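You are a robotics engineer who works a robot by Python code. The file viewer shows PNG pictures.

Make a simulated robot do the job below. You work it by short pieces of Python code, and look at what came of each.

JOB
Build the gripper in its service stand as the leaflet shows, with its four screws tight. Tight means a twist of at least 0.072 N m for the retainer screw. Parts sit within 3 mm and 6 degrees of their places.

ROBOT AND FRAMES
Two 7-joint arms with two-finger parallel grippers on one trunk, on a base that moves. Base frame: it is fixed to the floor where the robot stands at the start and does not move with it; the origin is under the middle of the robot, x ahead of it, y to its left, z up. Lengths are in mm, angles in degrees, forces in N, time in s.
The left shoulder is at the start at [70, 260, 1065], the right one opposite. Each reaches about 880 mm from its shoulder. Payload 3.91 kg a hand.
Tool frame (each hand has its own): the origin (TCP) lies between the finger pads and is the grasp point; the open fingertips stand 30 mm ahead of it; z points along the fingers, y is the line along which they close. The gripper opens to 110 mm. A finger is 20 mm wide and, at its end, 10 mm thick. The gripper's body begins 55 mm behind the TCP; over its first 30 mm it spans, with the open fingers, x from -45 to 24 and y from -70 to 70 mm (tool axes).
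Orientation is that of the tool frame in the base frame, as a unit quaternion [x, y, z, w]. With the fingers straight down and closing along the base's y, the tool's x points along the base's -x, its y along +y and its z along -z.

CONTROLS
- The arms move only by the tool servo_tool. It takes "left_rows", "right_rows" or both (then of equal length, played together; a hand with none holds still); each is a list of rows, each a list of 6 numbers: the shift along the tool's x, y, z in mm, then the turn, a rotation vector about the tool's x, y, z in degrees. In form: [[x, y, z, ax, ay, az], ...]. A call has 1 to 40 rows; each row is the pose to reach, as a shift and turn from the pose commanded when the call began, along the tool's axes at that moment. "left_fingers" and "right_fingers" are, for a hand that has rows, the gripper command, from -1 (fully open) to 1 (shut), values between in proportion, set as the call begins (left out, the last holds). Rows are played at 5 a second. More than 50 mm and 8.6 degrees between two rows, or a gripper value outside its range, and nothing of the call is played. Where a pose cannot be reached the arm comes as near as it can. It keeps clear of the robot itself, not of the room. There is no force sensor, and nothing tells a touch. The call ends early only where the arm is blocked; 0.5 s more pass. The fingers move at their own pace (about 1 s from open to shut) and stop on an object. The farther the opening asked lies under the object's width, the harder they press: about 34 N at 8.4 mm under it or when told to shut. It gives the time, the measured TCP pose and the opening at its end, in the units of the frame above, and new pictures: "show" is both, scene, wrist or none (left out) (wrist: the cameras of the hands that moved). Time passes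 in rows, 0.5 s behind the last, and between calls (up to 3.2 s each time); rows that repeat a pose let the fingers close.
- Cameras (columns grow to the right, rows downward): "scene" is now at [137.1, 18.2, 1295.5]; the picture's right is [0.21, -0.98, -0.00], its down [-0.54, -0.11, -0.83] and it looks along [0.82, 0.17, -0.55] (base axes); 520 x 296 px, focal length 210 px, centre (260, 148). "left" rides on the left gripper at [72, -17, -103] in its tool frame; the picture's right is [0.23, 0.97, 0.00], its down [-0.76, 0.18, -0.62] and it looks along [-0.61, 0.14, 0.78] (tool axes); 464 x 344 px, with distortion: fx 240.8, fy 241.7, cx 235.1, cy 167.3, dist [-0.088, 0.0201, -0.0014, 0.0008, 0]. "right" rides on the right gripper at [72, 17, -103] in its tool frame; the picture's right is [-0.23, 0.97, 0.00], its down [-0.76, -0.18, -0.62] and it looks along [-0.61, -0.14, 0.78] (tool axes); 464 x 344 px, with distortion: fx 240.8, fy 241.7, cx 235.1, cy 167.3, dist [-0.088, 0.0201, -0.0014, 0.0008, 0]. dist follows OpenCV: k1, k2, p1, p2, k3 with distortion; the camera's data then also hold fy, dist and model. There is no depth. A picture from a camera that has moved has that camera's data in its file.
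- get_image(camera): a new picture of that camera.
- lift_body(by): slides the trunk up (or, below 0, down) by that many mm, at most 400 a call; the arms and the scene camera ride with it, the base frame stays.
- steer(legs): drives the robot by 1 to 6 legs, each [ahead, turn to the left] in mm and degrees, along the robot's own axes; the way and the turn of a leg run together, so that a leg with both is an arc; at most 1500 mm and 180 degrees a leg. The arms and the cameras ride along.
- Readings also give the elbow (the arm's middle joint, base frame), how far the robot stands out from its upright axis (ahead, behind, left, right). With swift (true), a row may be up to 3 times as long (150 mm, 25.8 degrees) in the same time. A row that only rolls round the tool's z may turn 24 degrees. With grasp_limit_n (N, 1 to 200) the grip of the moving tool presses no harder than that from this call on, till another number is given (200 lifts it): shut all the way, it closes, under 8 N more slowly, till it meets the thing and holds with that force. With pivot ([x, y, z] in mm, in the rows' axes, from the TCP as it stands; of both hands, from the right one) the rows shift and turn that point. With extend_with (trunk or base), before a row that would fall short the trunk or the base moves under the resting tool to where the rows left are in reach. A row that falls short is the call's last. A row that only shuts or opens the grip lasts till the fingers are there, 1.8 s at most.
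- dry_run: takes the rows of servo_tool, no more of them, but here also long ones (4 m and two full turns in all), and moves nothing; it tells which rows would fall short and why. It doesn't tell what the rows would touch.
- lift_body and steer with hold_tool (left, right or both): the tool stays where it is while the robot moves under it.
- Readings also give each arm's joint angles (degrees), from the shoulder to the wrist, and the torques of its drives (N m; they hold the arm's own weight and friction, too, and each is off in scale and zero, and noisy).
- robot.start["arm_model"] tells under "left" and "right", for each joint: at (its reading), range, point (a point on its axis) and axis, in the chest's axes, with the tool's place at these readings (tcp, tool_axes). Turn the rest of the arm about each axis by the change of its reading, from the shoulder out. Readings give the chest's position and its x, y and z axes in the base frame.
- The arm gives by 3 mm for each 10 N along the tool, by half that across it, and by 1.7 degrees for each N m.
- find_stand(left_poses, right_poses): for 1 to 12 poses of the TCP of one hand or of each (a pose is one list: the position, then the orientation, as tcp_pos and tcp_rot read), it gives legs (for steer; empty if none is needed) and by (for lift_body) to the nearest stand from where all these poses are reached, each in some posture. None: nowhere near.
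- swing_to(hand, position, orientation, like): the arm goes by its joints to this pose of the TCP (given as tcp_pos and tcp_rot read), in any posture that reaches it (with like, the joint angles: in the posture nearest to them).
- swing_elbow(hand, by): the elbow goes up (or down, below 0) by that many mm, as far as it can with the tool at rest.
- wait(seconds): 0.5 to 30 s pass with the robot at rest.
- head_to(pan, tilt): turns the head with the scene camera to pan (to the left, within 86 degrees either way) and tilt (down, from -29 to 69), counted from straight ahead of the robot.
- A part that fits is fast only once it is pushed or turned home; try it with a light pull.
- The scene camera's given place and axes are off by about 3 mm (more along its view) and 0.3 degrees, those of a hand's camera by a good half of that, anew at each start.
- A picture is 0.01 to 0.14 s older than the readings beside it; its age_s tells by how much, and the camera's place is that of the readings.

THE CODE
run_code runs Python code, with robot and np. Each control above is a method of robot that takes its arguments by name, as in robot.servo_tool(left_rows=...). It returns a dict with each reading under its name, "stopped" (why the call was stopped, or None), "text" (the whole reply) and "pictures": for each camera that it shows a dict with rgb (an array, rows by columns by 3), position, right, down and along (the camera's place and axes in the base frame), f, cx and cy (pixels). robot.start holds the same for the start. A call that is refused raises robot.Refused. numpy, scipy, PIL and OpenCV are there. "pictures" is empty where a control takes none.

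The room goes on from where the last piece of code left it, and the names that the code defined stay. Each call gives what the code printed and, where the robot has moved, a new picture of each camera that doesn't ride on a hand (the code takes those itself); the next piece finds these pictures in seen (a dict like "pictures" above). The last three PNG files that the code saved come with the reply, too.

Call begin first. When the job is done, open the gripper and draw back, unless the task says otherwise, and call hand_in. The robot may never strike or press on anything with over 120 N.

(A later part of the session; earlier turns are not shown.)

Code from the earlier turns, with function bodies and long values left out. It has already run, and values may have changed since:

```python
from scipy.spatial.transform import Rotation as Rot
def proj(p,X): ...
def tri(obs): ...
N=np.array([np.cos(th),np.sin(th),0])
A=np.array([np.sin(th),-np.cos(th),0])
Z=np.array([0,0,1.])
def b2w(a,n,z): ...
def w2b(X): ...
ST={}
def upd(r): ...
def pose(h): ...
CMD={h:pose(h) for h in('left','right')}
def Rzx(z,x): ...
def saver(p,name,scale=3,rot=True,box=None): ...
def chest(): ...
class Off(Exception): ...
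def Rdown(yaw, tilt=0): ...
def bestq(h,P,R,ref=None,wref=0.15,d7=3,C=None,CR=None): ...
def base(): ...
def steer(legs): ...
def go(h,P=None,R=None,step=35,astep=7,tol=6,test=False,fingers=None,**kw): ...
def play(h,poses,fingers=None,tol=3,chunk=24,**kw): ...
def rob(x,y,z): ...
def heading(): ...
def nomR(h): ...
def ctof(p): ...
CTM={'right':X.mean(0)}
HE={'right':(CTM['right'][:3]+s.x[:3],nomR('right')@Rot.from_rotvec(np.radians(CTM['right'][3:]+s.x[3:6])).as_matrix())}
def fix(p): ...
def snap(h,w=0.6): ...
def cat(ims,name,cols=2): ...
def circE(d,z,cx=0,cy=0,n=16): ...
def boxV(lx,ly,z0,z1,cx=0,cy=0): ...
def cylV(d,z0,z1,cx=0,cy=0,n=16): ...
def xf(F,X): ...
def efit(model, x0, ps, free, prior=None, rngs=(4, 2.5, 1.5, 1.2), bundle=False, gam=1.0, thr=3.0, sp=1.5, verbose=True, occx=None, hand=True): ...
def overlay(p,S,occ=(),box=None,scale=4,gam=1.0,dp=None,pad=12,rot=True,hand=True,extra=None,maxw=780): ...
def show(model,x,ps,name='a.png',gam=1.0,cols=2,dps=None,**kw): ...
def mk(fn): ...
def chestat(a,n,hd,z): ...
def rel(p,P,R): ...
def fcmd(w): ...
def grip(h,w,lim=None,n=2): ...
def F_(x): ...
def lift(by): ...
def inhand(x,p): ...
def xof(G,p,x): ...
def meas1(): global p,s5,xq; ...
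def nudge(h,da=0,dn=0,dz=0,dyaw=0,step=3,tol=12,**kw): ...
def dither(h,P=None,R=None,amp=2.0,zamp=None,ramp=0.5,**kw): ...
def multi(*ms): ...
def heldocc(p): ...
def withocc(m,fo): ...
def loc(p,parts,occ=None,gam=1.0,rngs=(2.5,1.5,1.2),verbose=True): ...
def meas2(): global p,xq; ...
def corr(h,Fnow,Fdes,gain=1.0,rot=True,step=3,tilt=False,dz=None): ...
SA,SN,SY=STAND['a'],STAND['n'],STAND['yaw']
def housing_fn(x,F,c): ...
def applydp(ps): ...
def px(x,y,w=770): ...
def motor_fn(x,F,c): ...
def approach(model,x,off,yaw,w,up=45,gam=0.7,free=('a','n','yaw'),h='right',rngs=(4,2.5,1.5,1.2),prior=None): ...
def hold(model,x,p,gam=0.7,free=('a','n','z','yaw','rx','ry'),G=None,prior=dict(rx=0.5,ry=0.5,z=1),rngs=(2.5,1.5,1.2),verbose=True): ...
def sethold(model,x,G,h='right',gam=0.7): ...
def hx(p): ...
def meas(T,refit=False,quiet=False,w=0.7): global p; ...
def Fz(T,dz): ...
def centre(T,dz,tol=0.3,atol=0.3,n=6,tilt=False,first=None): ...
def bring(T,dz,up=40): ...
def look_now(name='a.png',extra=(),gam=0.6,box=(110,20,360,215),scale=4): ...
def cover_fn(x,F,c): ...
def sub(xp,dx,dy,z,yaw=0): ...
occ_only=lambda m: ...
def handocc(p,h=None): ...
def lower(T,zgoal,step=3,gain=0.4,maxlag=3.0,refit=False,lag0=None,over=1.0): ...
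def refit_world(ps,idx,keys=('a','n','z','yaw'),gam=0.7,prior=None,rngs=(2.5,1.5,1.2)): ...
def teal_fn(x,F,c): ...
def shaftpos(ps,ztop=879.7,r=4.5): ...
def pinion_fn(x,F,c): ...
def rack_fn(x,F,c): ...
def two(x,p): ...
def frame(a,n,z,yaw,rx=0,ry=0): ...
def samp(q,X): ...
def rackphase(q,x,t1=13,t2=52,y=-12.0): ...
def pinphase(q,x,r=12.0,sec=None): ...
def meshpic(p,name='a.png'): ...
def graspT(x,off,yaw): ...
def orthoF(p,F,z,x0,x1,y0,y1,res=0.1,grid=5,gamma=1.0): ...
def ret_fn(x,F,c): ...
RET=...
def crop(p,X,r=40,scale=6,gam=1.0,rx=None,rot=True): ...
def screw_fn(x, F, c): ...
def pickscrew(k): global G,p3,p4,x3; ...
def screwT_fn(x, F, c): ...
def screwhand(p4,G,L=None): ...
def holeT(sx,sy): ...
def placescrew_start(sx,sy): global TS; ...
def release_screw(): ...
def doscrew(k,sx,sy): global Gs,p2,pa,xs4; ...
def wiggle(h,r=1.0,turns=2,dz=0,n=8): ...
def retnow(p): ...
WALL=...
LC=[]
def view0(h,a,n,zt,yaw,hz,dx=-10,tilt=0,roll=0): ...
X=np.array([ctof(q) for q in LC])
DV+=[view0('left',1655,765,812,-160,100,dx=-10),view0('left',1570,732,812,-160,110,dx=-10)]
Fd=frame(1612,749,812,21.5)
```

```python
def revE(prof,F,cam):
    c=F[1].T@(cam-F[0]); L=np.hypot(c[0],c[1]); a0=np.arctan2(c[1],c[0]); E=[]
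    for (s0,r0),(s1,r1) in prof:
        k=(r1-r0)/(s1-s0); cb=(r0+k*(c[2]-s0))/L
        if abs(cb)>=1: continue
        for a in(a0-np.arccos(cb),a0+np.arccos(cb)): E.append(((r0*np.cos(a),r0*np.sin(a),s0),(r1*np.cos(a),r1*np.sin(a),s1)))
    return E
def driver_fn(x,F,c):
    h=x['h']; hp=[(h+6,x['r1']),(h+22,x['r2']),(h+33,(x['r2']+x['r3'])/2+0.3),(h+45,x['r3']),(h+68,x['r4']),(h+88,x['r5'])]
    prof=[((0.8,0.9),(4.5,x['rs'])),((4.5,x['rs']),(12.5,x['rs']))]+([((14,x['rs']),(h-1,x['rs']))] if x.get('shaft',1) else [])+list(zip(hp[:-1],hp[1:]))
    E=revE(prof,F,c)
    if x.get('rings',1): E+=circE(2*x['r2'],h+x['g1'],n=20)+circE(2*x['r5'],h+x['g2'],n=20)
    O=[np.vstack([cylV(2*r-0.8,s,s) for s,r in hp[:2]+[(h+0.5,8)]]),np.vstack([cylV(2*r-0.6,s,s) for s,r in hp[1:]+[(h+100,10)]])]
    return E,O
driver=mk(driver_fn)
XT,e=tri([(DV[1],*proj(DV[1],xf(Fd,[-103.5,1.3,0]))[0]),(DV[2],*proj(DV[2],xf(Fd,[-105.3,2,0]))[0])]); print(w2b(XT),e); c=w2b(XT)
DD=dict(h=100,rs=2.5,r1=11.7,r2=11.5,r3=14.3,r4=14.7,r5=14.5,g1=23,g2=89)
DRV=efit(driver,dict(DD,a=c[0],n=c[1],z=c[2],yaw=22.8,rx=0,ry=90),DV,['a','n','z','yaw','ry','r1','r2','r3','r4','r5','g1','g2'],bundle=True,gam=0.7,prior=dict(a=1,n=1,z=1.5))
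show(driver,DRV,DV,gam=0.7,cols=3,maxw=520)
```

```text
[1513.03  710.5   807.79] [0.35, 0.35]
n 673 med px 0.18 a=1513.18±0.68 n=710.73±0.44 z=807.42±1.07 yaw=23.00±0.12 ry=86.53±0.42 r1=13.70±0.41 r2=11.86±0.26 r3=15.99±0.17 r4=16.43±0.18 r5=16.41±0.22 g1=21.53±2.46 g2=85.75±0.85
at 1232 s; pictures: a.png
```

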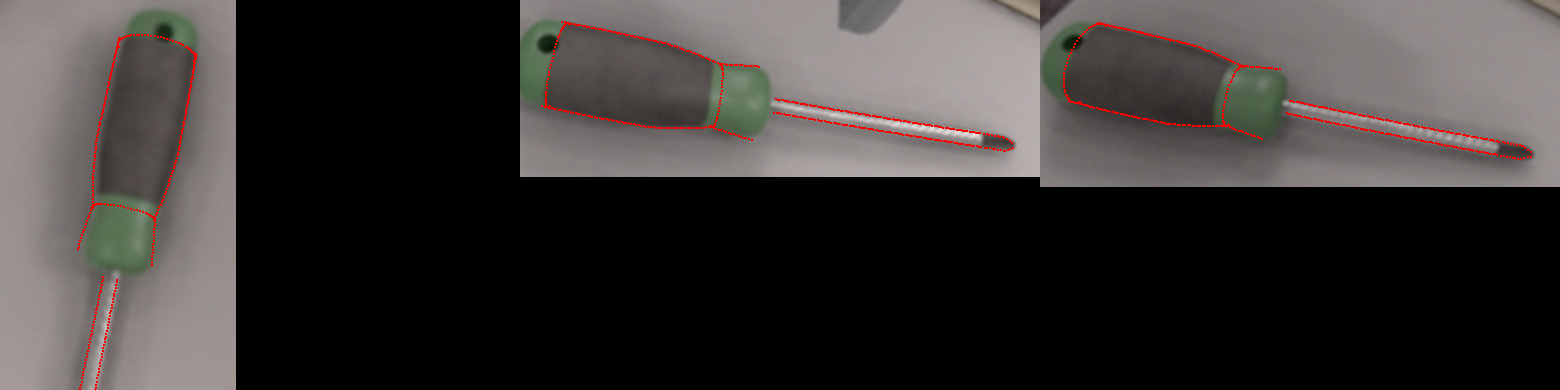

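```python
DRV.update(r1=12.0,r2=11.7,r3=15.2,r4=15.6,r5=15.4,g1=24,g2=88,ry=87)
DRV=efit(driver,DRV,DV,['a','n','z','yaw','ry'],bundle=True,gam=0.7,prior=dict(a=1,n=1,z=1.5),rngs=(2,1.2)); DRV0=dict(DRV)
Pg=xf(F_(DRV),[0,0,117]); print(w2b(Pg)); Pg[2]=832.5; Rg=Rdown(DRV['yaw']-90)
go('left',Pg+[0,0,60],Rg,fingers=fcmd(48)); p=snap('left')
x1=efit(driver,DRV,[p],['a','n','yaw'],gam=0.7,prior=dict(a=1.5,n=1.5,yaw=0.5),rngs=(3,2,1.2))
Pg=xf(F_(x1),[0,0,117]); Pg[2]=832.5; Rg=Rdown(x1['yaw']-90); LGRASP=(Pg.copy(),Rg.copy())
P,R=rel(p,Pg,Rg); go('left',P+[0,0,10],R,step=15); go('left',P,R,step=4); p2=snap('left')
x2=efit(driver,x1,[p2],['a','n','yaw'],gam=0.7,prior=dict(a=1.5,n=1.5,yaw=0.5),rngs=(3,2,1.2)); g=inhand(x2,p2); print(g[0]+117*g[1][:,2],g[1][:,2],w2b(p2['T'][0]))
show(driver,x2,[p2],gam=0.7,box=(150,0,330,220))
```

```text
n 648 med px 0.24 a=1514.00±0.37 n=711.17±0.33 z=808.69±0.97 yaw=23.01±0.11 ry=87.78±0.40
[1621.61  756.87  813.22]
n 224 med px 0.17 a=1514.16±0.37 n=710.24±0.22 yaw=22.73±0.09
n 232 med px 0.30 a=1512.84±0.28 n=710.41±0.19 yaw=22.80±0.10
[-0.48 -0.55 20.77] [-1.   -0.   -0.04] [1620.01  756.06  834.  ]
at 1239 s; pictures: scene, a.png
```

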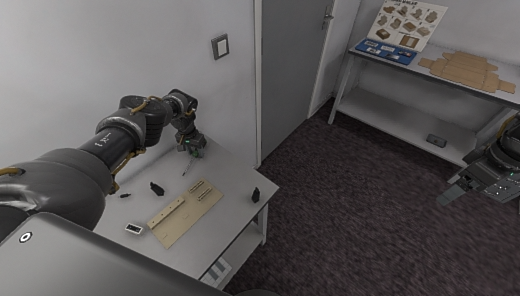

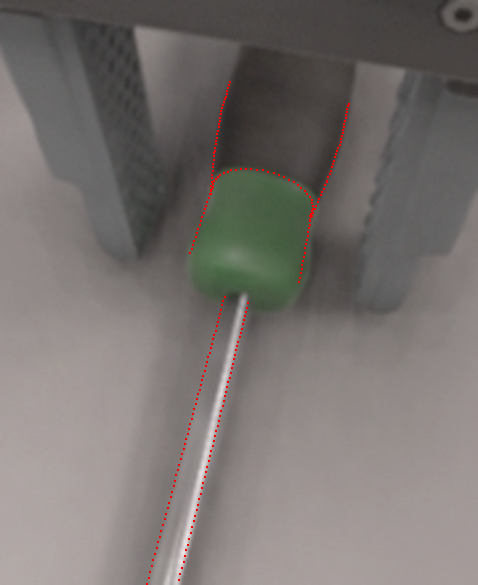

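```python
print(grip('left',0,200)); LG_T=snap('left')
nudge('left',dz=20,step=5); nudge('left',0,-60,150,step=20); pL=snap('left')
xl,GL=hold(driver,x2,pL,gam=0.7,G=inhand(x2,p2),free=('a','n','z','yaw','ry'),prior=dict(z=0.7,ry=1.0,a=2,n=2,yaw=1),verbose=False,rngs=(3,2,1.2)); print(GL[0]+117*GL[1][:,2],GL[1][:,2])
show(driver,xl,[pL],gam=0.7,box=(150,0,330,220))
best=[]
import itertools
for x,y,z,th_,fw,ps in itertools.product((420,500,580),(-80,0,80),(-420,-330),(25,40,55),(-25,0,20),(-30,0,30)):
    u=Rot.from_euler('xy',[th_,fw],degrees=True).apply([0,0,1]); w=np.array([0,-1,0.]); w-=u*(w@u); w/=np.linalg.norm(w); w=Rot.from_rotvec(u*np.radians(ps)).apply(w)
    Gp=np.array([x,y,z],float); RL=Rzx(w,-u); RR=Rzx(-u,w)
    ql,ml=bestq('left',Gp-20*w,RL,d7=10,C=np.zeros(3),CR=np.eye(3))
    if ml<15: continue
    qr,mr=bestq('right',Gp+61*u,RR,d7=10,C=np.zeros(3),CR=np.eye(3))
    best.append((min(ml,mr),x,y,z,th_,fw,ps,ql,qr))
best.sort(key=lambda b:-b[0])
for b in best[:8]: print(np.round(b[0]),b[1:7],np.round(b[7]),np.round(b[8]))
print(ST['left_joint angles'],ST['right_joint angles'])
```

```text
26.3
[-0.39  0.04 21.13] [-1.   -0.   -0.04]
48.0 (580, 0, -420, 40, -25, 0) [ 59.  26. -89.  84. -23.  -2.  28.] [ 65.  30. -91.  96. -30. -16.  38.]
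48.0 (580, 0, -420, 40, -25, 30) [ 43.  27. -91.  91.  19. -19.   8.] [ 65.  30. -91.  96. -30. -16.   8.]
47.0 (580, 0, -420, 55, -25, 30) [ 43.  24. -88.  96.  18. -40.  -2.] [ 60.  33. -90.  88. -20.   4.  -2.]
46.0 (580, 0, -420, 55, 0, 30) [ 59.  23. -88.  94. -28. -36.  48.] [ 67.  26. -93.  73. -32.  24.  18.]
46.0 (580, 0, -420, 55, -25, 0) [ 64.  23. -91.  89. -33. -20.  38.] [ 60.  33. -90.  88. -20.   4.  28.]
46.0 (580, 80, -420, 55, -25, 0) [  69.   33. -100.   94.  -26.  -14.   38.] [ 58.  23. -86.  84. -22.  -2.  28.]
45.0 (580, 0, -420, 40, 0, 30) [ 49.  27. -79.  93. -16. -24.  38.] [  78.   22. -102.   77.  -38.   15.   28.]
43.0 (580, 80, -420, 55, -25, 30) [  53.   34. -104.  100.   23.  -35.    8.] [ 58.  23. -86.  84. -22.  -2.  -2.]
[87.7, 47.6, -104.5, 74.9, -74.0, 2.8, 120.1] [112.3, 41.6, -120.2, 103.9, -71.3, 12.6, 105.2]
at 1246 s; pictures: scene, a.png
```

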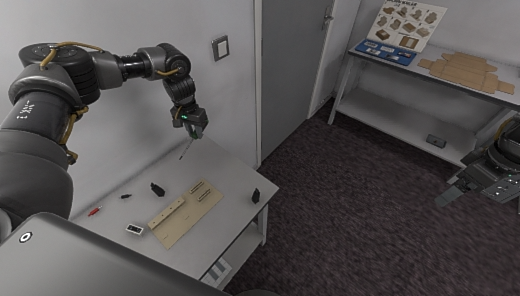

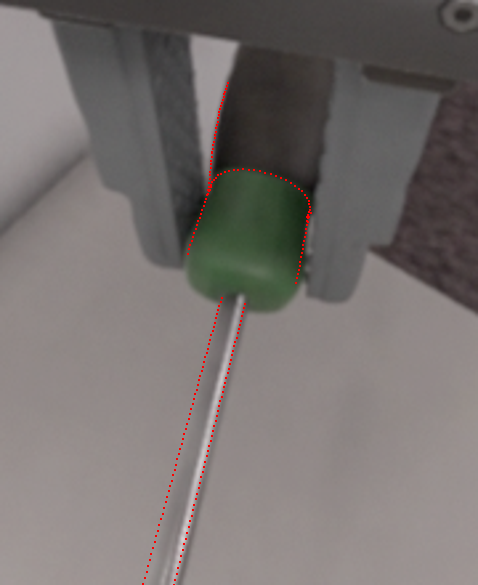

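```python
def handover_frames():
    C,CR=chest(); u=Rot.from_euler('xy',[40,-25],degrees=True).apply([0,0,1]); w=np.array([0,-1,0.]); w-=u*(w@u); w/=np.linalg.norm(w)
    return C+CR@np.array([570,0,-420.]),CR@u,CR@w
go('left',rob(500,400,1060)); lift(1420-ST['chest position'][2])
Gp,u,w=handover_frames(); RL=Rzx(w,-u)
go('left',Gp-20*w,RL,step=25,astep=5); print(ST['left_joint angles'])
r=steer([[0,38]]); r=robot.head_to(pan=0,tilt=50)
Gp,u,w=handover_frames(); print(w2b(Gp),w2b(pose('right')[0]))
pL=snap('left'); xl,GL=hold(driver,xl,pL,gam=0.7,G=GL,free=('a','n','z','yaw','ry','rx'),prior=dict(z=0.7,ry=0.7,rx=0.7,a=0.7,n=0.7,yaw=0.7),verbose=False,rngs=(3,2,1.2)); print(GL[0]+117*GL[1][:,2],GL[1][:,2])
Fd=F_(xl); u=Fd[1][:,2]; RR=Rzx(-u,w)
go('right',xf(Fd,[0,0,178+130]),RR,step=25,astep=5,fingers=fcmd(60)); print(ST['right_joint angles'])
go('right',xf(Fd,[0,0,178+70]),RR,step=15); pR=snap('right')
show(driver,xl,[pR],gam=0.8,box=(130,0,330,200))
```

```text
chest z 1421.8
[71.9, 25.3, -114.0, 88.2, -4.0, -2.1, 40.8]
base a,n,heading(from +a toward bench) [1255.5   80.5   58.6] [807.3, -964.8, 4.9]
[1552.2   567.1   999.59] [1808.32  350.96 1189.2 ]
[-0.25 -0.07 20.69] [-1.   -0.01 -0.04]
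[88.2, 43.3, -110.0, 121.1, -26.8, -19.6, 54.9]
at 1265 s; pictures: scene, a.png
```

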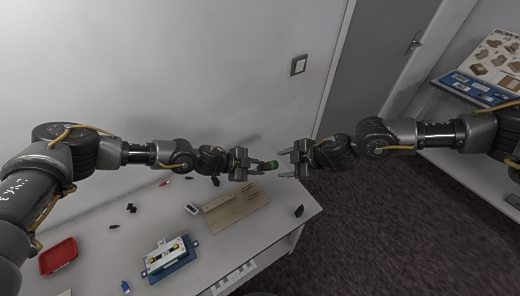

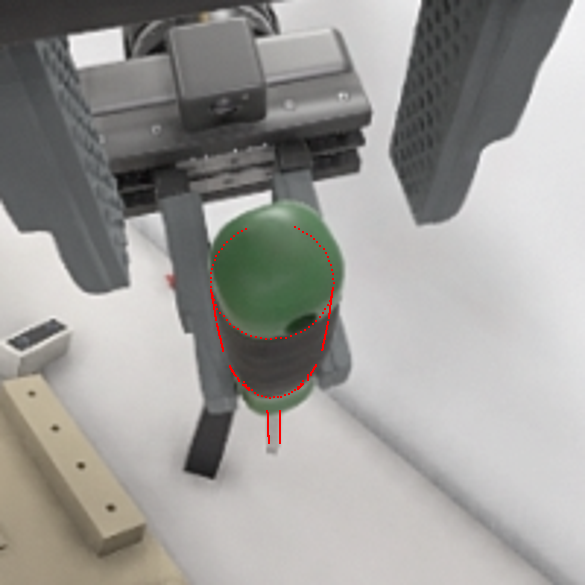

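```python
P,R=rel(pR,xf(Fd,[0,0,178])-0.7*RR[:,1],RR)
go('right',P,R,step=10); pR=snap('right'); pL=snap('left')
xl=xof(GL,pL,xl); g=inhand(xl,pR); print(g[0]+178*g[1][:,2],g[1][:,2])
cat([overlay(pR,*driver(xl,pR),scale=4,gam=0.8,box=(150,30,320,220)),overlay(pL,*driver(xl,pL),scale=4,gam=0.8,box=(150,30,320,220))],'a.png')
```

```text
[-0.28  0.63  0.59] [ 0. -0. -1.]
at 1268 s; pictures: scene, a.png
```

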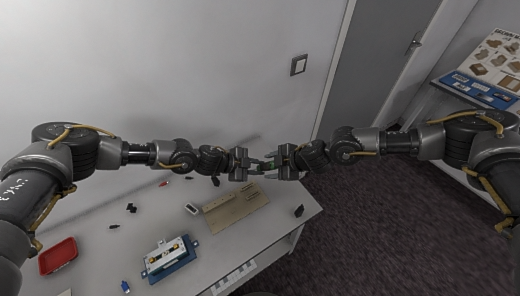

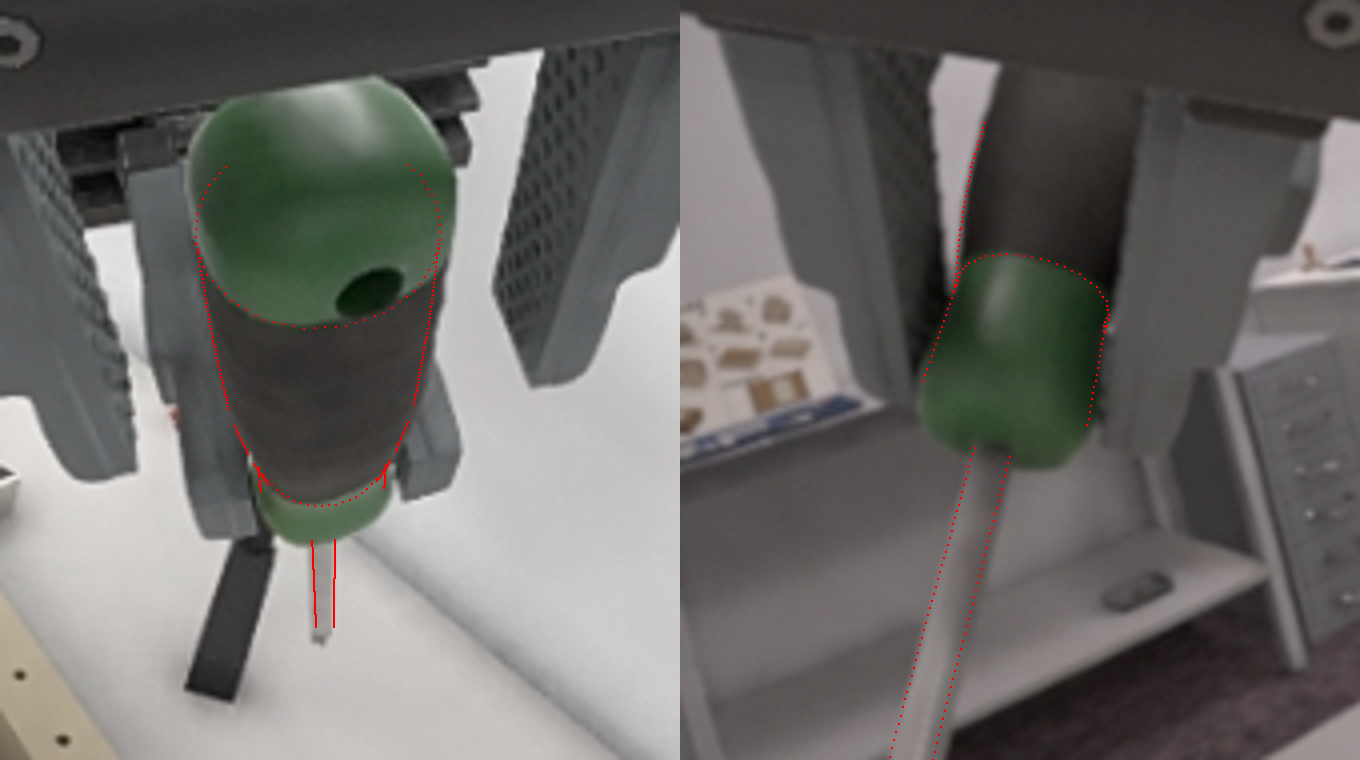

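```python
print(grip('right',0,200)); pR1=snap('right'); pL1=snap('left')
HOV=(pR1['T'][1].T@(pL1['T'][0]-pR1['T'][0]),pR1['T'][1].T@pL1['T'][1])   # left tool in right tool at the handover
print(grip('left',55))
P,R=CMD['left']; go('left',P-70*R[:,2],step=12)
P,R=CMD['left']; go('left',P+55*R[:,0],step=15)
pR=snap('right'); pL=snap('left'); print(ST['right_width'])
xd=xof(g,pR,xl)
cat([overlay(pR,*driver(xd,pR),scale=4,gam=0.8,box=(150,30,320,220)),overlay(pL,*driver(xd,pL),scale=4,gam=0.8,box=(150,0,320,190))],'a.png')
```

```text
32.9
55.2
32.9
at 1277 s; pictures: scene, a.png
```

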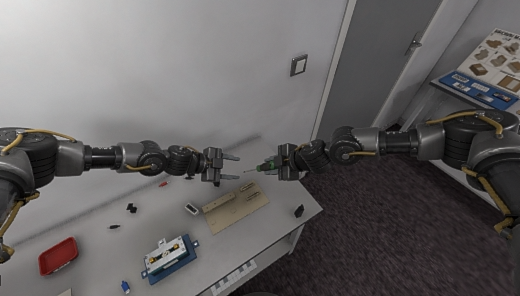

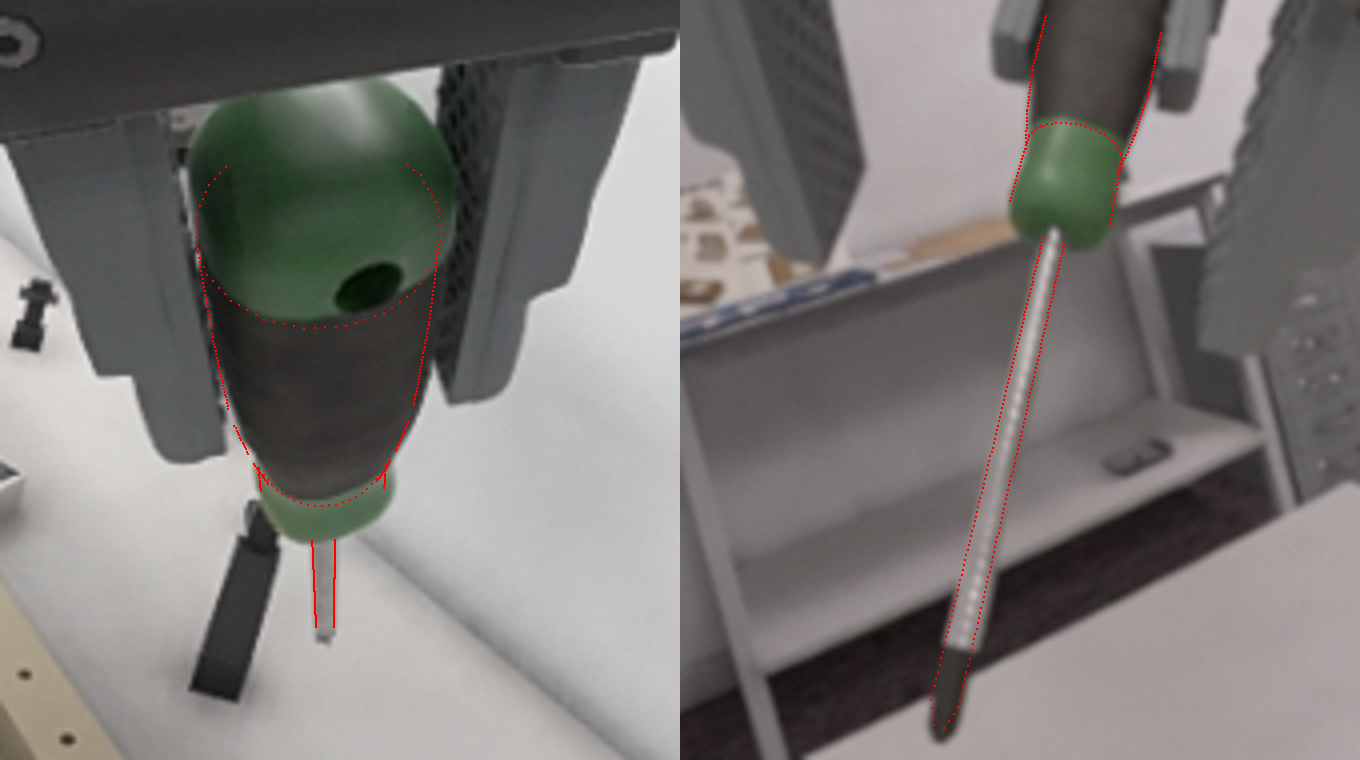

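```python
print(ST['right_joint angles'])
def rollto(h,P,R0,ang_from,ang_to,step=20):
    n=max(1,int(np.ceil(abs(ang_to-ang_from)/step)))
    return play(h,[(P,R0@Rot.from_euler('z',ang_from+(ang_to-ang_from)*i/n,degrees=True).as_matrix()) for i in range(1,n+1)],tol=6,chunk=40)
P0,R0=CMD['right']; TV=[]; cur=0
for ang in(0,90,45,-45,-90,-135,-180,0):
    if ang!=cur: rollto('right',P0,R0,cur,ang); cur=ang
    qr=snap('right'); ql=snap('left',0); ql['oth']=qr['T']; qr['oth']=qr['T']; TV.append((ql,qr)); print(ang,ST['right_joint angles'][6],end='; ')
def dtip_fn(x,F,c):
    prof=[((0.7,1.0),(4.0,x['rt'])),((4.0,x['rt']),(12.5,x['rt'])),((15,x['rs']),(98,x['rs']))]
    E=revE(prof,F,c); cc=F[1].T@(c-F[0]); t=np.array([-cc[1],cc[0],0]); t/=np.linalg.norm(t)
    E+=[(-0.7*t,0.7*t)]
    return E,[np.vstack([cylV(22,101,101),cylV(27,107,112)]),np.vstack([cylV(24,124,124),cylV(33,148,195)])]
def dframe(x,T):
    Rg=Rot.from_euler('xy',[x['rx'],x['ry']],degrees=True).as_matrix()@np.diag([1,-1,-1.])
    return T[0]+T[1]@np.array([x['x'],x['y'],x['z']]),T[1]@Rg
def dhand(x,p):
    F=dframe(x,p['oth']); E,O=dtip_fn(x,F,np.array(p['position'])); return xf(F,E),[xf(F,o) for o in O]
DH=efit(dhand,dict(x=0,y=0,z=180,rx=0,ry=0,rt=2.5,rs=3),[t[0] for t in TV],['x','y','z','rx','ry','rt','rs'],bundle=True,gam=0.8,rngs=(4,2.5,1.5,1.2))
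dps=efit.dp; print(dps[:,:3])
cat([overlay(t[0],*dhand(DH,t[0]),scale=4.5,dp=dps[i],pad=14) for i,t in enumerate(TV[:7])]+[overlay(TV[0][1],*dhand(DH,TV[0][1]),scale=10,pad=10)],'a.png',8)
```

```text
[76.0, 27.7, -109.9, 99.8, -19.1, -18.8, 47.0]
0 47.0; 90 129.4; 45 88.0; -45 7.0; -90 -37.1; -135 -81.4; -180 -126.6; 0 36.9; n 1130 med px 0.14 x=1.26±0.27 y=1.86±0.24 z=180.25±0.48 rx=-0.66±0.09 ry=1.03±0.10 rt=2.66±0.11 rs=1.02±0.03
[[ 0.05  0.    0.04]
 [ 0.07 -0.01  0.06]
 [ 0.46  0.1   0.21]
 [ 0.4   0.08  0.2 ]
 [-0.46 -0.09 -0.23]
 [ 0.81  0.13  0.44]
 [ 0.37  0.05  0.2 ]
 [ 0.28  0.04  0.17]]
at 1292 s; pictures: scene
```

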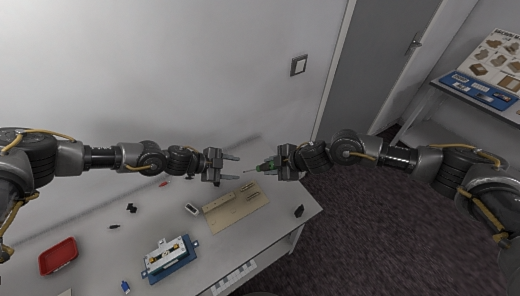

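```python
def dtip_fn(x,F,c):
    prof=[((0.7,1.0),(4.0,x['rt'])),((4.0,x['rt']),(12.5,x['rt']))]+([((106,x['r1']),(114,x['r2'])),((114,x['r2']),(122,x['r2']))] if x.get('fer',1) else [])
    E=revE(prof,F,c); cc=F[1].T@(c-F[0]); t=np.array([-cc[1],cc[0],0]); t/=np.linalg.norm(t)
    E+=[(-0.7*t,0.7*t)]
    return E,[np.vstack([cylV(20,101,101),cylV(22,107,112)]),np.vstack([cylV(22,124,124),cylV(33,148,195)])]
DH=efit(dhand,dict(x=0.5,y=0.5,z=180.2,rx=0,ry=0,rt=2.5,r1=13,r2=12.5),[t[0] for t in TV],['x','y','z','rx','ry','rt','r1','r2'],bundle=True,gam=0.8,rngs=(3,2.5,1.5,1.2))
dps=efit.dp; print(dps[:,:3])
ims=[]
for i,t in enumerate(TV):
    u=proj(t[0],dframe(DH,t[0]['oth'])[0])[0].astype(int); ims.append(overlay(t[0],*dhand(DH,t[0]),scale=8,dp=dps[i],box=(u[0]-12,max(0,u[1]-6),u[0]+12,u[1]+30)))
u=proj(TV[0][1],dframe(DH,TV[0][1]['oth'])[0])[0].astype(int)
ims+=[overlay(t[1],*dhand(DH,t[1]),scale=8,box=(u[0]-12,u[1]-6,u[0]+12,u[1]+30)) for t in TV]
cat(ims,'a.png',8)
```

```text
n 214 med px 0.22 x=1.77±0.28 y=2.16±0.27 z=180.70±0.46 rx=-0.33±0.12 ry=1.19±0.16 rt=2.60±0.09 r1=12.05±0.36 r2=12.42±0.20
[[-0.19 -0.05 -0.07]
 [-0.09 -0.02 -0.03]
 [-0.16 -0.03 -0.09]
 [ 0.08  0.02  0.03]
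 [-0.17 -0.03 -0.08]
 [-0.11 -0.   -0.09]
 [-0.13 -0.02 -0.07]
 [ 0.03  0.01  0.  ]]
at 1292 s; pictures: a.png
```

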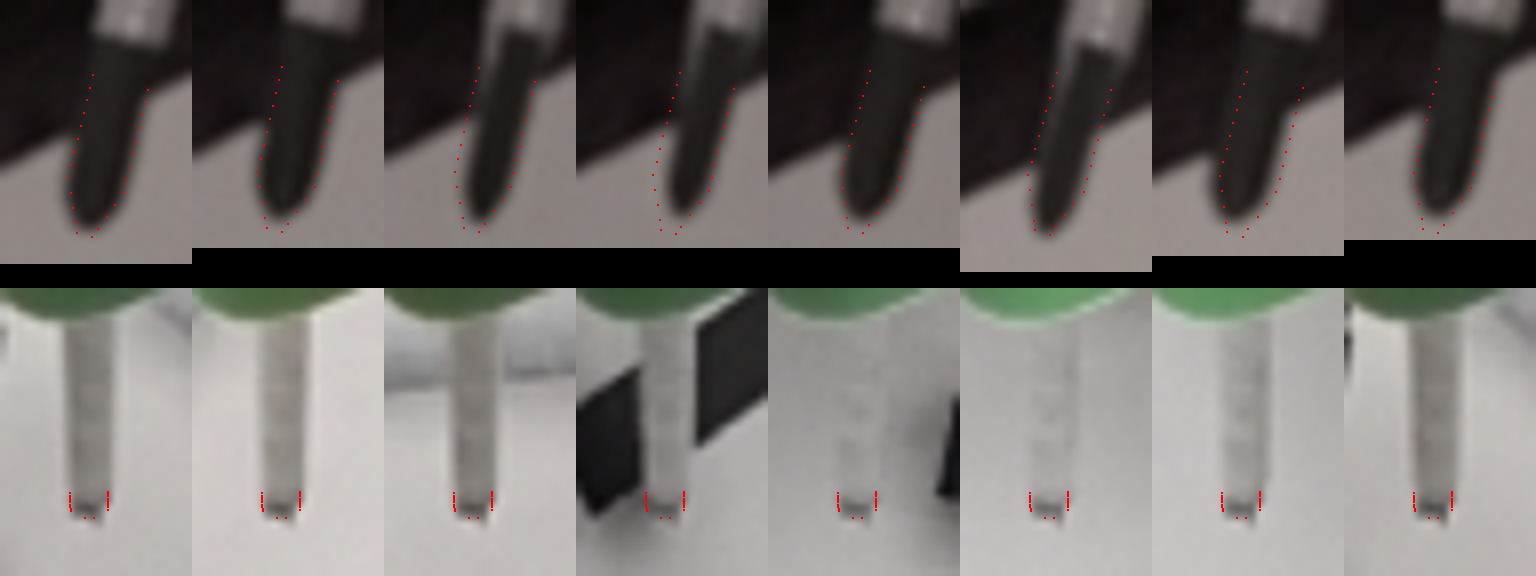

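```python
DH.update(x=1.5,y=1.8,z=180.3,rx=-0.45,ry=1.0,rt=2.4)
def look2(h,target,vdir,D,imgdown,row=100):
    cp,cR=HE[h]
    d=np.array([0,(row-167.3)/241.7,1.]); d/=np.linalg.norm(d)
    e1=np.array([1.,0,0]); Bc=np.array([e1,np.cross(d,e1),d]).T
    v=np.array(vdir,float); v/=np.linalg.norm(v); dn=np.array(imgdown,float); dn-=v*(dn@v); dn/=np.linalg.norm(dn)
    R=np.array([np.cross(dn,v),dn,v]).T@Bc.T@cR.T
    return np.array(target)-v*D-R@cp, R
def handpts(h,w=110):
    s=1 if h=='right' else -1
    pts=[(x,t*y,z) for x in(-10,10) for t in(-1,1) for y in(w/2,w/2+12) for z in(30,0,-30)]
    pts+=[(x,y,z) for x in(-45,-10,24) for y in(-70,-35,0,35,70) for z in(-55,-85,-120)]
    pts+=[(x,s*17+y,z) for x in(55,100) for y in(-25,25) for z in(-90,-135)]
    pts+=[(58*np.cos(t),58*np.sin(t),z) for t in np.arange(8)*np.pi/4 for z in(-140,-190,-240)]
    return np.array(pts,float)
def boxdist(B,lo,hi): return np.linalg.norm(np.maximum(np.maximum(np.array(lo)-B,B-np.array(hi)),0),axis=1).min()
def clear(X,screws):
    B=w2b(X); c=[B[B[:,1]>340,2].min()-815 if (B[:,1]>340).any() else 99, boxdist(B,(SA-100,SN-50,0),(SA+100,SN+55,888)), boxdist(B,(420,395,0),(865,595,950)), boxdist(B,(420,470,0),(865,570,1065)),850-B[:,1].max(),boxdist(B,(1020,760,0),(1080,820,860))]
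    for sa,sn in screws:
        r=np.hypot(B[:,0]-sa,B[:,1]-sn); rad=np.where(B[:,2]>1090,115,np.where(B[:,2]>1010,40,np.where(B[:,2]>960,20,5))); c.append((r-rad).min())
    return min(c)
res=[]
for bp in[(928,76,90,1425),(1000,76,90,1425),(1000,76,75,1425)]:
  C,CR=chestat(*bp)
  for phi,eps,psi in itertools.product((180,210,240,270),(15,25),(0,45,90,135,180,-135,-90,-45)):
    v=-b2w(np.cos(np.radians(phi))*np.cos(np.radians(eps)),np.sin(np.radians(phi))*np.cos(np.radians(eps)),np.sin(np.radians(eps)))
    dn=Rot.from_rotvec(v*np.radians(psi)).apply(Z-v*(Z@v)); ms=[];cs=[]
    for sx,sy in[(-1,-1),(1,1)]:
        P,R=look2('left',b2w(SA+56*sx,SN+20*sy,876),v,200,dn,70); c=clear(xf((P,R),handpts('left')),[(SA+56*sx,SN+20*sy)]); cs.append(c)
        if c<15: break
        q,m=bestq('left',P,R,d7=8,C=C,CR=CR); ms.append(m)
    if len(ms)==2 and min(ms)>8: res.append((round(min(ms)),round(min(cs)),bp,phi,eps,psi))
for r_ in sorted(res,reverse=True)[:16]: print(r_)
```

```text
(29, 23, (1000, 76, 90, 1425), 210, 25, 0)
(29, 23, (1000, 76, 75, 1425), 210, 25, 0)
(28, 22, (1000, 76, 75, 1425), 240, 25, 0)
(18, 23, (928, 76, 90, 1425), 210, 25, 0)
(18, 22, (1000, 76, 90, 1425), 240, 25, 0)
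at 1292 s; pictures: none, as the robot has not moved
```

```python
P,R=CMD['left']; go('left',P-60*R[:,2])
go('left',rob(520,330,1160),Rdown(heading()-45),step=25,astep=5)
go('right',rob(520,-300,1160),Rdown(heading()+90),step=25,astep=5)
print(ST['left_joint angles'],ST['right_joint angles'])
r=steer([[0,-base()[2]+0.7],[-255,0]]); r=steer([[0,90-base()[2]]]); r=robot.head_to(pan=-18,tilt=58)
def tipF(T): return dframe(DH,T)
def tooltip(Ptip,ang):
    # driver upright, hand rolled to bench yaw ang
    Rg=Rot.from_euler('xy',[DH['rx'],DH['ry']],degrees=True).as_matrix()
    R=Rdown(ang)@Rg.T; return np.array(Ptip)-R@np.array([DH['x'],DH['y'],DH['z']]),R
def scr(sx,sy,h=8.7): return xf(F_(RET),[56*sx,20*sy,RET['H']+h])
go('right',*tooltip(scr(1,-1,45),180)); print(ST['right_joint angles'])
def obspose(sx,sy,D=200,phi=210,eps=25,row=70):
    v=-b2w(np.cos(np.radians(phi))*np.cos(np.radians(eps)),np.sin(np.radians(phi))*np.cos(np.radians(eps)),np.sin(np.radians(eps)))
    return look2('left',scr(sx,sy,7),v,D,Z,row)
P,R=obspose(1,-1); print(w2b(P),bestq('left',P,R))
P1=P-110*R[:,2]+[0,0,60]; print(w2b(P1),go('left',P1,R,test=True), w2b(CMD['left'][0]))
```

```text
[109.9, 40.5, -124.2, 103.1, -66.4, 10.0, 105.0] [102.2, 39.8, -110.1, 103.3, -75.8, 6.1, 62.6]
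base a,n,heading(from +a toward bench) [1001.5   71.8    1.7] [649.5, -766.4, -51.9]
base a,n,heading(from +a toward bench) [1002.1   72.9   89.1] [650.0, -766.9, 35.6]
[97.0, 27.0, -116.2, 120.4, -66.6, -5.0, 0.0]
[1154.08  466.1   947.17] (array([ 36.13,   7.9 , -88.58,  93.49,  -8.39, -45.3 ,  38.  ]), np.float64(30.899162322903493))
[1082.87  425.26 1080.4 ] every row is in reach [ 677.53  597.69 1158.7 ]
at 1315 s; pictures: scene
```

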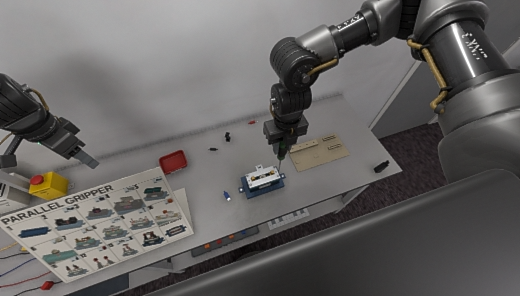

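```python
go('left',b2w(930,440,1165),Rdown(-55),fingers=-1); go('left',P1,R,step=25,astep=5); go('left',P,R,step=15)
print(ST['left_joint angles'])
WORLD=WALL
def both(w=0.6):
    global qr,ql
    qr=snap('right',w); ql=snap('left',0); qr['oth']=qr['T']; ql['oth']=qr['T']; return qr,ql
both()
for q in(qr,ql): loc(q,WALL,dhand(DH,q)[1])
qr['oth']=ql['oth']=qr['T']
cat([overlay(q,*multi(*WALL,(dhand,DH))({},q),scale=4,gam=0.8,box=b) for q,b in((qr,(140,0,330,160)),(ql,(130,10,325,170)))],'a.png')
```

```text
[55.9, 3.1, -115.2, 93.7, -1.4, -44.7, 64.6]
loc n 391 med 0.18 [-0.03  0.09 -0.43] [ 0.   -0.03 -0.01]
loc n 336 med 0.19 [ 0.25  0.09 -0.01] [-0.03 -0.01 -0.  ]
at 1324 s; pictures: scene, a.png
```

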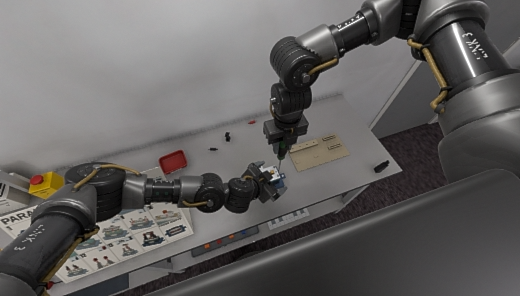

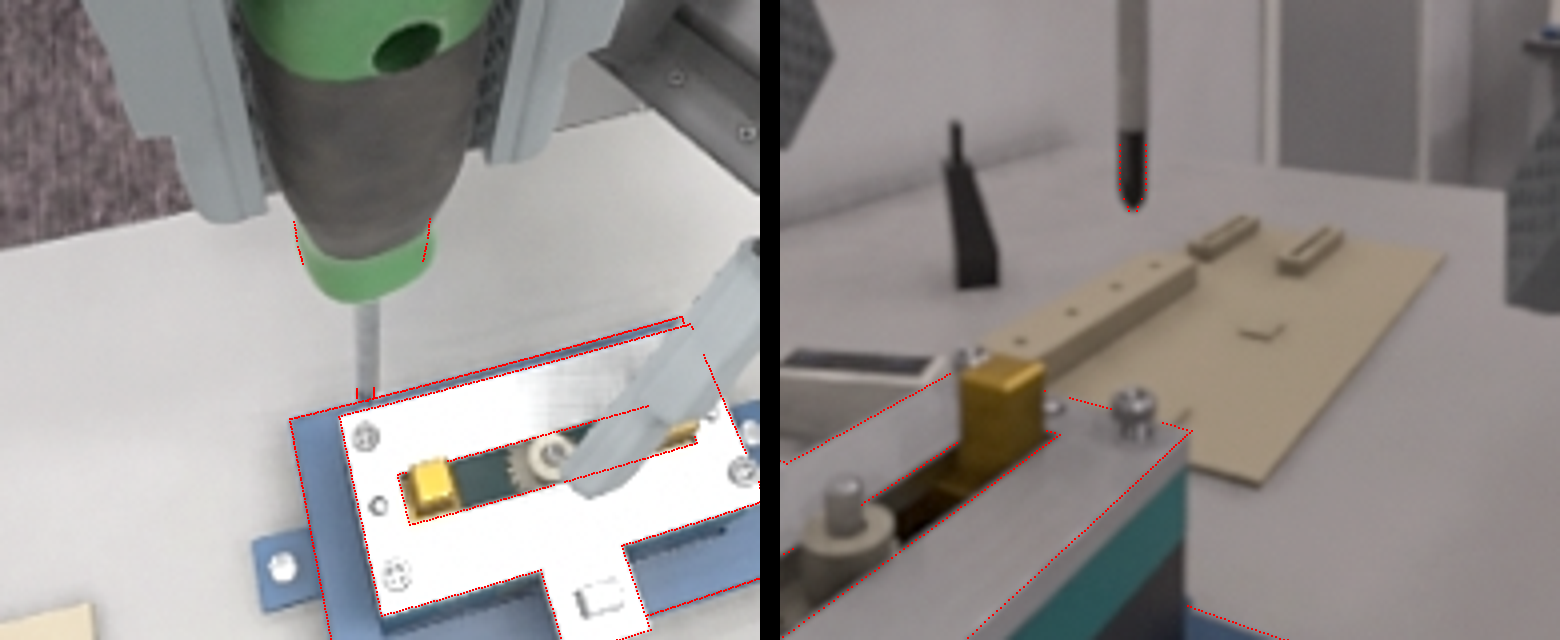

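```python
DS=dict(ang=180.,tip=scr(1,-1,45))   # commanded roll and commanded tip
def dpath(tip,ang,astep=8.3,step=6):
    t0,a0=DS['tip'],DS['ang']; n=max(1,int(np.ceil(max(abs(ang-a0)/astep,np.linalg.norm(tip-t0)/step))))
    return [tooltip(t0+(tip-t0)*i/n,a0+(ang-a0)*i/n) for i in range(1,n+1)]
def dmove(tip=None,ang=None,d=(0,0,0),astep=8.3,step=6,**kw):
    tip=(DS['tip'] if tip is None else np.array(tip))+b2w(*d); ang=DS['ang'] if ang is None else ang
    r=play('right',dpath(tip,ang,astep,step),tol=14,chunk=40,**kw); DS.update(tip=tip,ang=ang)
    if r.get('off'): raise Off()
    return r
def lefthull(q): return [xf(q['T'],[(x,s*y,z) for x in(-12,12) for y in(52,73) for z in(32,-55)]) for s in(-1,1)]+[xf(q['T'],boxV(72,150,-130,-53,cx=-10))]
def torq(n=4):
    v=[]
    for i in range(n): upd(robot.wait(seconds=0.5)); v.append(ST['right_joint torques'])
    return np.mean(v,0)
def dmeas(S,nt=0,quiet=False):
    both(); loc(qr,WALL,dhand(DH,qr)[1]+lefthull(ql),verbose=False); n=efit.n; loc(ql,WALL,dhand(DH,ql)[1],verbose=False); qr['oth']=ql['oth']=qr['T']
    tip=tipF(qr['T'])[0]; d=w2b(tip-scr(*S,0)); lag=w2b(tip-DS['tip']); R=qr['T'][1]
    ya=(np.degrees(np.arctan2(-R[:,0]@-A,-R[:,0]@N))-DS['ang']+180)%360-180
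    tq=torq(nt) if nt else np.array(ST['right_joint torques'])
    if not quiet: print('ang %.0f'%DS['ang'],'tip',np.round(d,1),'lag',np.round(lag,1),'yawlag %.2f'%ya,'J7 %.0f'%ST['right_joint angles'][6],'tq7 %.3f'%tq[6],'tq1 %.1f'%tq[0],'w',ST['right_width'],'n',n)
    return d,lag
def sidecrop(q,S,scale=9):
    X=scr(*S,0); F=(X,np.eye(3)); u=proj(q,X+[0,0,9])[0].astype(int); r=np.cross(Z,q['position']-X); r/=np.linalg.norm(r)
    ex=[X+r*k+[0,0,h] for h in(0,2,4,6,8,10) for k in(-7,-6.5,-6,6,6.5,7)]
    return overlay(q,dhand(DH,q)[0],box=(u[0]-15,u[1]-18,u[0]+15,u[1]+24),scale=scale,gam=0.8,extra=ex,hand=False)
S=(1,-1)
dmove(ang=320); d,lag=dmeas(S)
dmove(d=(-d[0],-d[1],13-d[2]),step=10); d,lag=dmeas(S); ims=[sidecrop(ql,S)]
dmove(d=(-d[0],-d[1],10.5-d[2])); d,lag=dmeas(S,6); LAG0=lag.copy(); ims.append(sidecrop(ql,S))
for i in range(3):
    dmove(d=(0,0,-2),step=2); d,lag=dmeas(S); ims.append(sidecrop(ql,S))
cat(ims,'a.png',5)
```

```text
ang 320 tip [-0.5  0.8 43.2] lag [-0.5  0.8 -1.8] yawlag -0.35 J7 -137 tq7 0.050 tq1 22.3 w 32.9 n 248
ang 320 tip [-0.4  0.9 12.8] lag [-1.   1.7 -2. ] yawlag 0.06 J7 -140 tq7 -0.050 tq1 23.2 w 32.9 n 266
ang 320 tip [-0.7 -0.2 11.4] lag [-1.7  1.4 -1.1] yawlag 0.16 J7 -140 tq7 -0.002 tq1 22.7 w 32.9 n 263
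ang 320 tip [ 0.1 -1.1  8.8] lag [-0.9  0.6 -1.8] yawlag 0.14 J7 -140 tq7 0.040 tq1 23.0 w 32.9 n 267
ang 320 tip [ 0.4 -0.7  6.8] lag [-0.5  1.  -1.7] yawlag 0.15 J7 -140 tq7 -0.020 tq1 22.7 w 32.9 n 270
ang 320 tip [ 0.2 -0.9  7.3] lag [-0.7  0.8  0.8] yawlag 0.08 J7 -140 tq7 0.010 tq1 19.8 w 32.9 n 268
at 1338 s; pictures: scene, a.png
```

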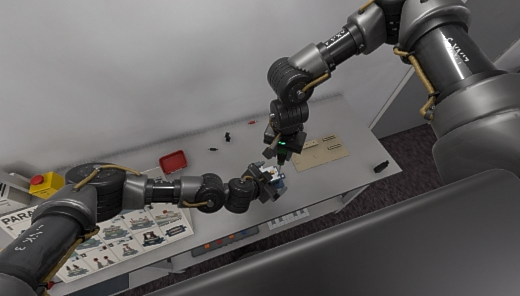

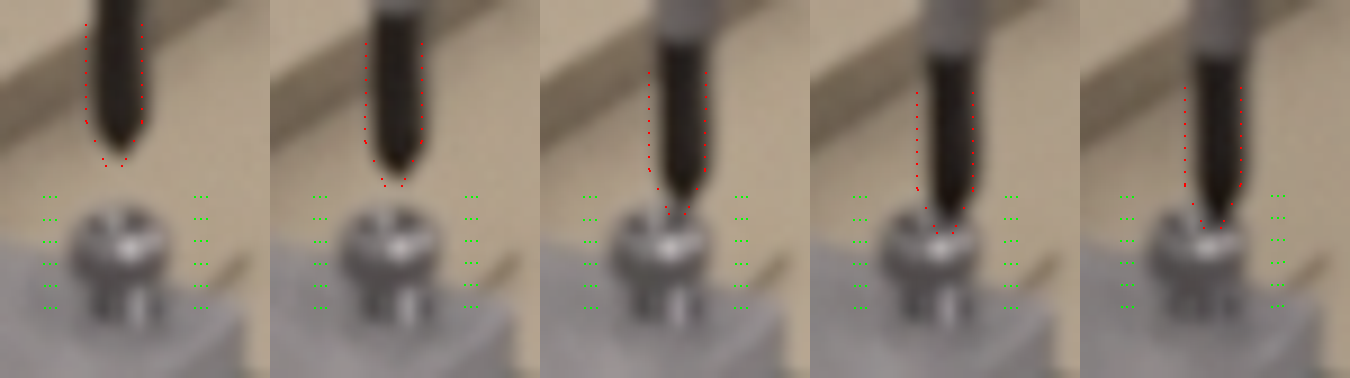

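```python
dmove(d=(-0.7,1.3,2.2),step=2); d,lag=dmeas(S); ims=[sidecrop(ql,S)]
dmove(d=(0,0,-2.8),step=2); d,lag=dmeas(S); ims.append(sidecrop(ql,S))
for i in range(3):
    dmove(ang=DS['ang']-30,astep=6); d,lag=dmeas(S,4); ims.append(sidecrop(ql,S))
cat(ims,'a.png',5)
```

```text
ang 320 tip [-0.6  0.1  7.1] lag [-0.9  0.4 -1.6] yawlag 0.14 J7 -140 tq7 0.000 tq1 23.1 w 32.9 n 266
ang 320 tip [-1.1  0.7  5.5] lag [-1.4  1.1 -0.4] yawlag 0.14 J7 -140 tq7 -0.040 tq1 21.4 w 32.8 n 266
ang 290 tip [-0.6  0.5  5.1] lag [-0.9  0.9 -0.8] yawlag 0.06 J7 -111 tq7 0.015 tq1 22.7 w 32.8 n 248
ang 260 tip [-0.5  1.   4.8] lag [-0.8  1.4 -1.1] yawlag -0.14 J7 -82 tq7 0.000 tq1 21.9 w 32.8 n 273
ang 230 tip [0.  0.9 5.5] lag [-0.2  1.2 -0.4] yawlag 0.11 J7 -53 tq7 -0.010 tq1 21.1 w 32.8 n 257
at 1352 s; pictures: scene, a.png
```

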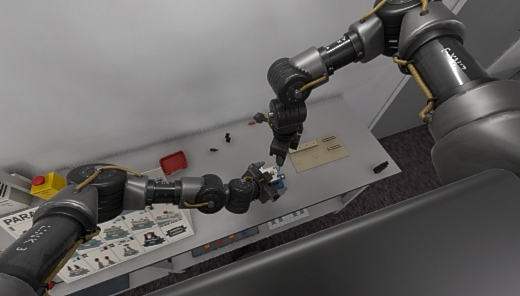

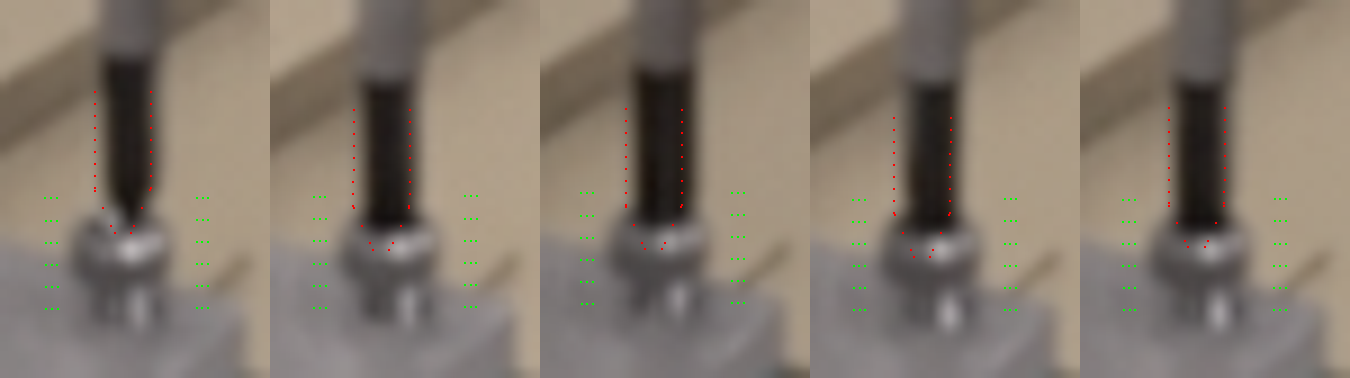

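```python
def marker(q,S):
    F=tipF(q['oth']); r=np.cross(Z,q['position']-F[0]); r/=np.linalg.norm(r)
    ts=np.arange(-4,4.01,0.25); g=lambda X:samp(q,X).mean(-1)
    pr_=np.mean([g(xf(F,[0,0,s])+ts[:,None]*r) for s in np.arange(7,12,0.5)],0); w=np.clip((pr_.min()+0.5*(min(pr_[0],pr_[-1])-pr_.min()))-pr_,0,None); t0=(w*ts).sum()/max(w.sum(),1e-6)
    ss=np.arange(9,21,0.1); v=np.mean([g(xf(F,np.c_[0*ss,0*ss,ss])+(t0+t)*r) for t in(-1,0,1)],0)
    lo=v[:15].mean(); hi=v[-20:].mean(); k=np.argmax(v>(lo+hi)/2)
    return round(xf(F,[0,0,ss[k]])[2]-scr(*S,0)[2],2), round(t0+(F[0]-scr(*S,0))@r,2)
print(marker(ql,S)); ims=[sidecrop(ql,S)]
dmove(d=(0.1,-0.3,-1.3),step=2)
for i in range(4):
    dmove(ang=DS['ang']-50,d=(0,0,-0.1)); d,lag=dmeas(S,4); print('marker',marker(ql,S)); ims.append(sidecrop(ql,S))
cat(ims,'a.png',5)
```

```text
(np.float64(20.36), np.float64(-0.42))
ang 180 tip [0.3 0.4 4.9] lag [-0.1  1.   0.4] yawlag -0.24 J7 -4 tq7 -0.008 tq1 21.8 w 32.8 n 393
marker (np.float64(19.86), np.float64(-0.47))
ang 130 tip [ 0.3 -0.4  4.2] lag [-0.   0.3 -0.2] yawlag -0.09 J7 45 tq7 0.030 tq1 20.9 w 32.8 n 344
marker (np.float64(19.19), np.float64(-0.82))
ang 80 tip [-0.6 -0.2  3.8] lag [-0.9  0.5 -0.5] yawlag 0.09 J7 95 tq7 0.038 tq1 19.5 w 32.8 n 258
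marker (np.float64(19.23), np.float64(-0.61))
ang 30 tip [-1.3 -0.   4. ] lag [-1.7  0.6 -0.2] yawlag -0.21 J7 146 tq7 0.015 tq1 20.1 w 32.8 n 360
marker (np.float64(19.4), np.float64(-0.78))
at 1371 s; pictures: scene, a.png
```

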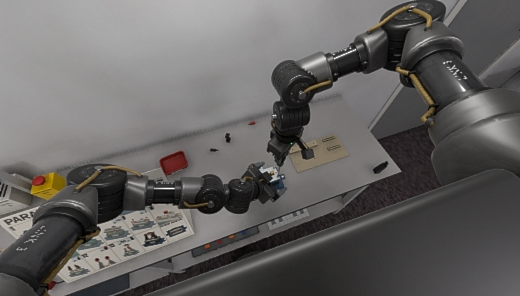

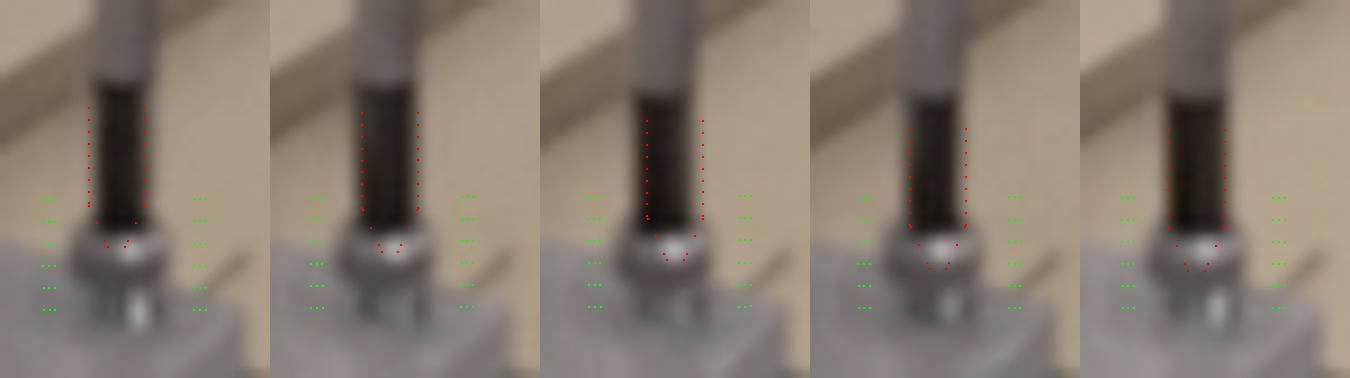

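```python
FREE=-1.7; LOG=[]
def reseat(S,a0=300,pre=2.4,off=(-0.3,0.1)):
    # lift out, wind back, re-enter; DS['zt'] = tip height when seated
    zt=DS['zt']
    tip=DS['tip'].copy(); tip[2]=scr(*S,zt+6.0)[2]-FREE; dmove(tip=tip,step=3)
    dmove(ang=a0); d,lag=dmeas(S,quiet=True); free=lag[2]
    for i in range(3):
        e=d[:2]-np.array(off)
        if np.abs(e).max()<0.7: break
        dmove(d=(-0.8*e[0],-0.8*e[1],0)); d,lag=dmeas(S,quiet=True)
    free=(free+lag[2])/2; DS['free']=free
    tip=DS['tip'].copy(); tip[2]=scr(*S,zt-pre)[2]-free; dmove(tip=tip,step=2)
def turn(S,deg,nt=4,astep=8.3,pre=2.4):
    dmove(ang=DS['ang']-deg,d=(0,0,-0.8*deg/360),astep=astep)
    d,lag=dmeas(S,quiet=True); tq=torq(nt); m=marker(ql,S)
    print('ang %3.0f tip %s push %.1f mark %.2f %.1f tq7 %.3f J7 %.0f w %.1f'%(DS['ang'],np.round(d,1),lag[2]-DS['free'],m[0],m[1],tq[6],ST['right_joint angles'][6],ST['right_width']))
    LOG.append((S,DS['ang'],d,m,tq[6])); return d,m,tq[6]
def stroke(S,seg=(135,135),a0=300,pre=2.4):
    reseat(S,a0,pre)
    for s_ in seg:
        d,m,t=turn(S,s_)
        if abs(t)>0.1: break
    DS['zt']=min(DS['zt'],(d[2]+m[0]-15.3)/2); return t
DS['zt']=3.9; ims=[]
for i in range(3):
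    t=stroke(S); ims.append(sidecrop(ql,S))
    if abs(t)>0.1: break
cat(ims,'a.png',5)
```

```text
ang 165 tip [ 0.4 -0.   3.3] push 2.1 mark 18.44 -0.4 tq7 0.045 J7 10 w 32.8
ang  30 tip [-1.5 -0.   3.3] push 2.4 mark 18.86 -0.7 tq7 0.075 J7 146 w 32.8
ang 165 tip [0.5 0.  2.7] push 2.0 mark 17.76 -0.5 tq7 0.062 J7 10 w 32.8
ang  30 tip [-1.2 -0.1  3.3] push 2.9 mark 18.18 -0.8 tq7 0.040 J7 146 w 32.8
ang 165 tip [ 0.6 -0.1  2.5] push 2.1 mark 17.23 -0.5 tq7 0.062 J7 10 w 32.8
ang  30 tip [-1.4 -0.3  2.9] push 2.8 mark 17.79 -0.7 tq7 0.025 J7 147 w 32.8
at 1443 s; pictures: scene, a.png
```

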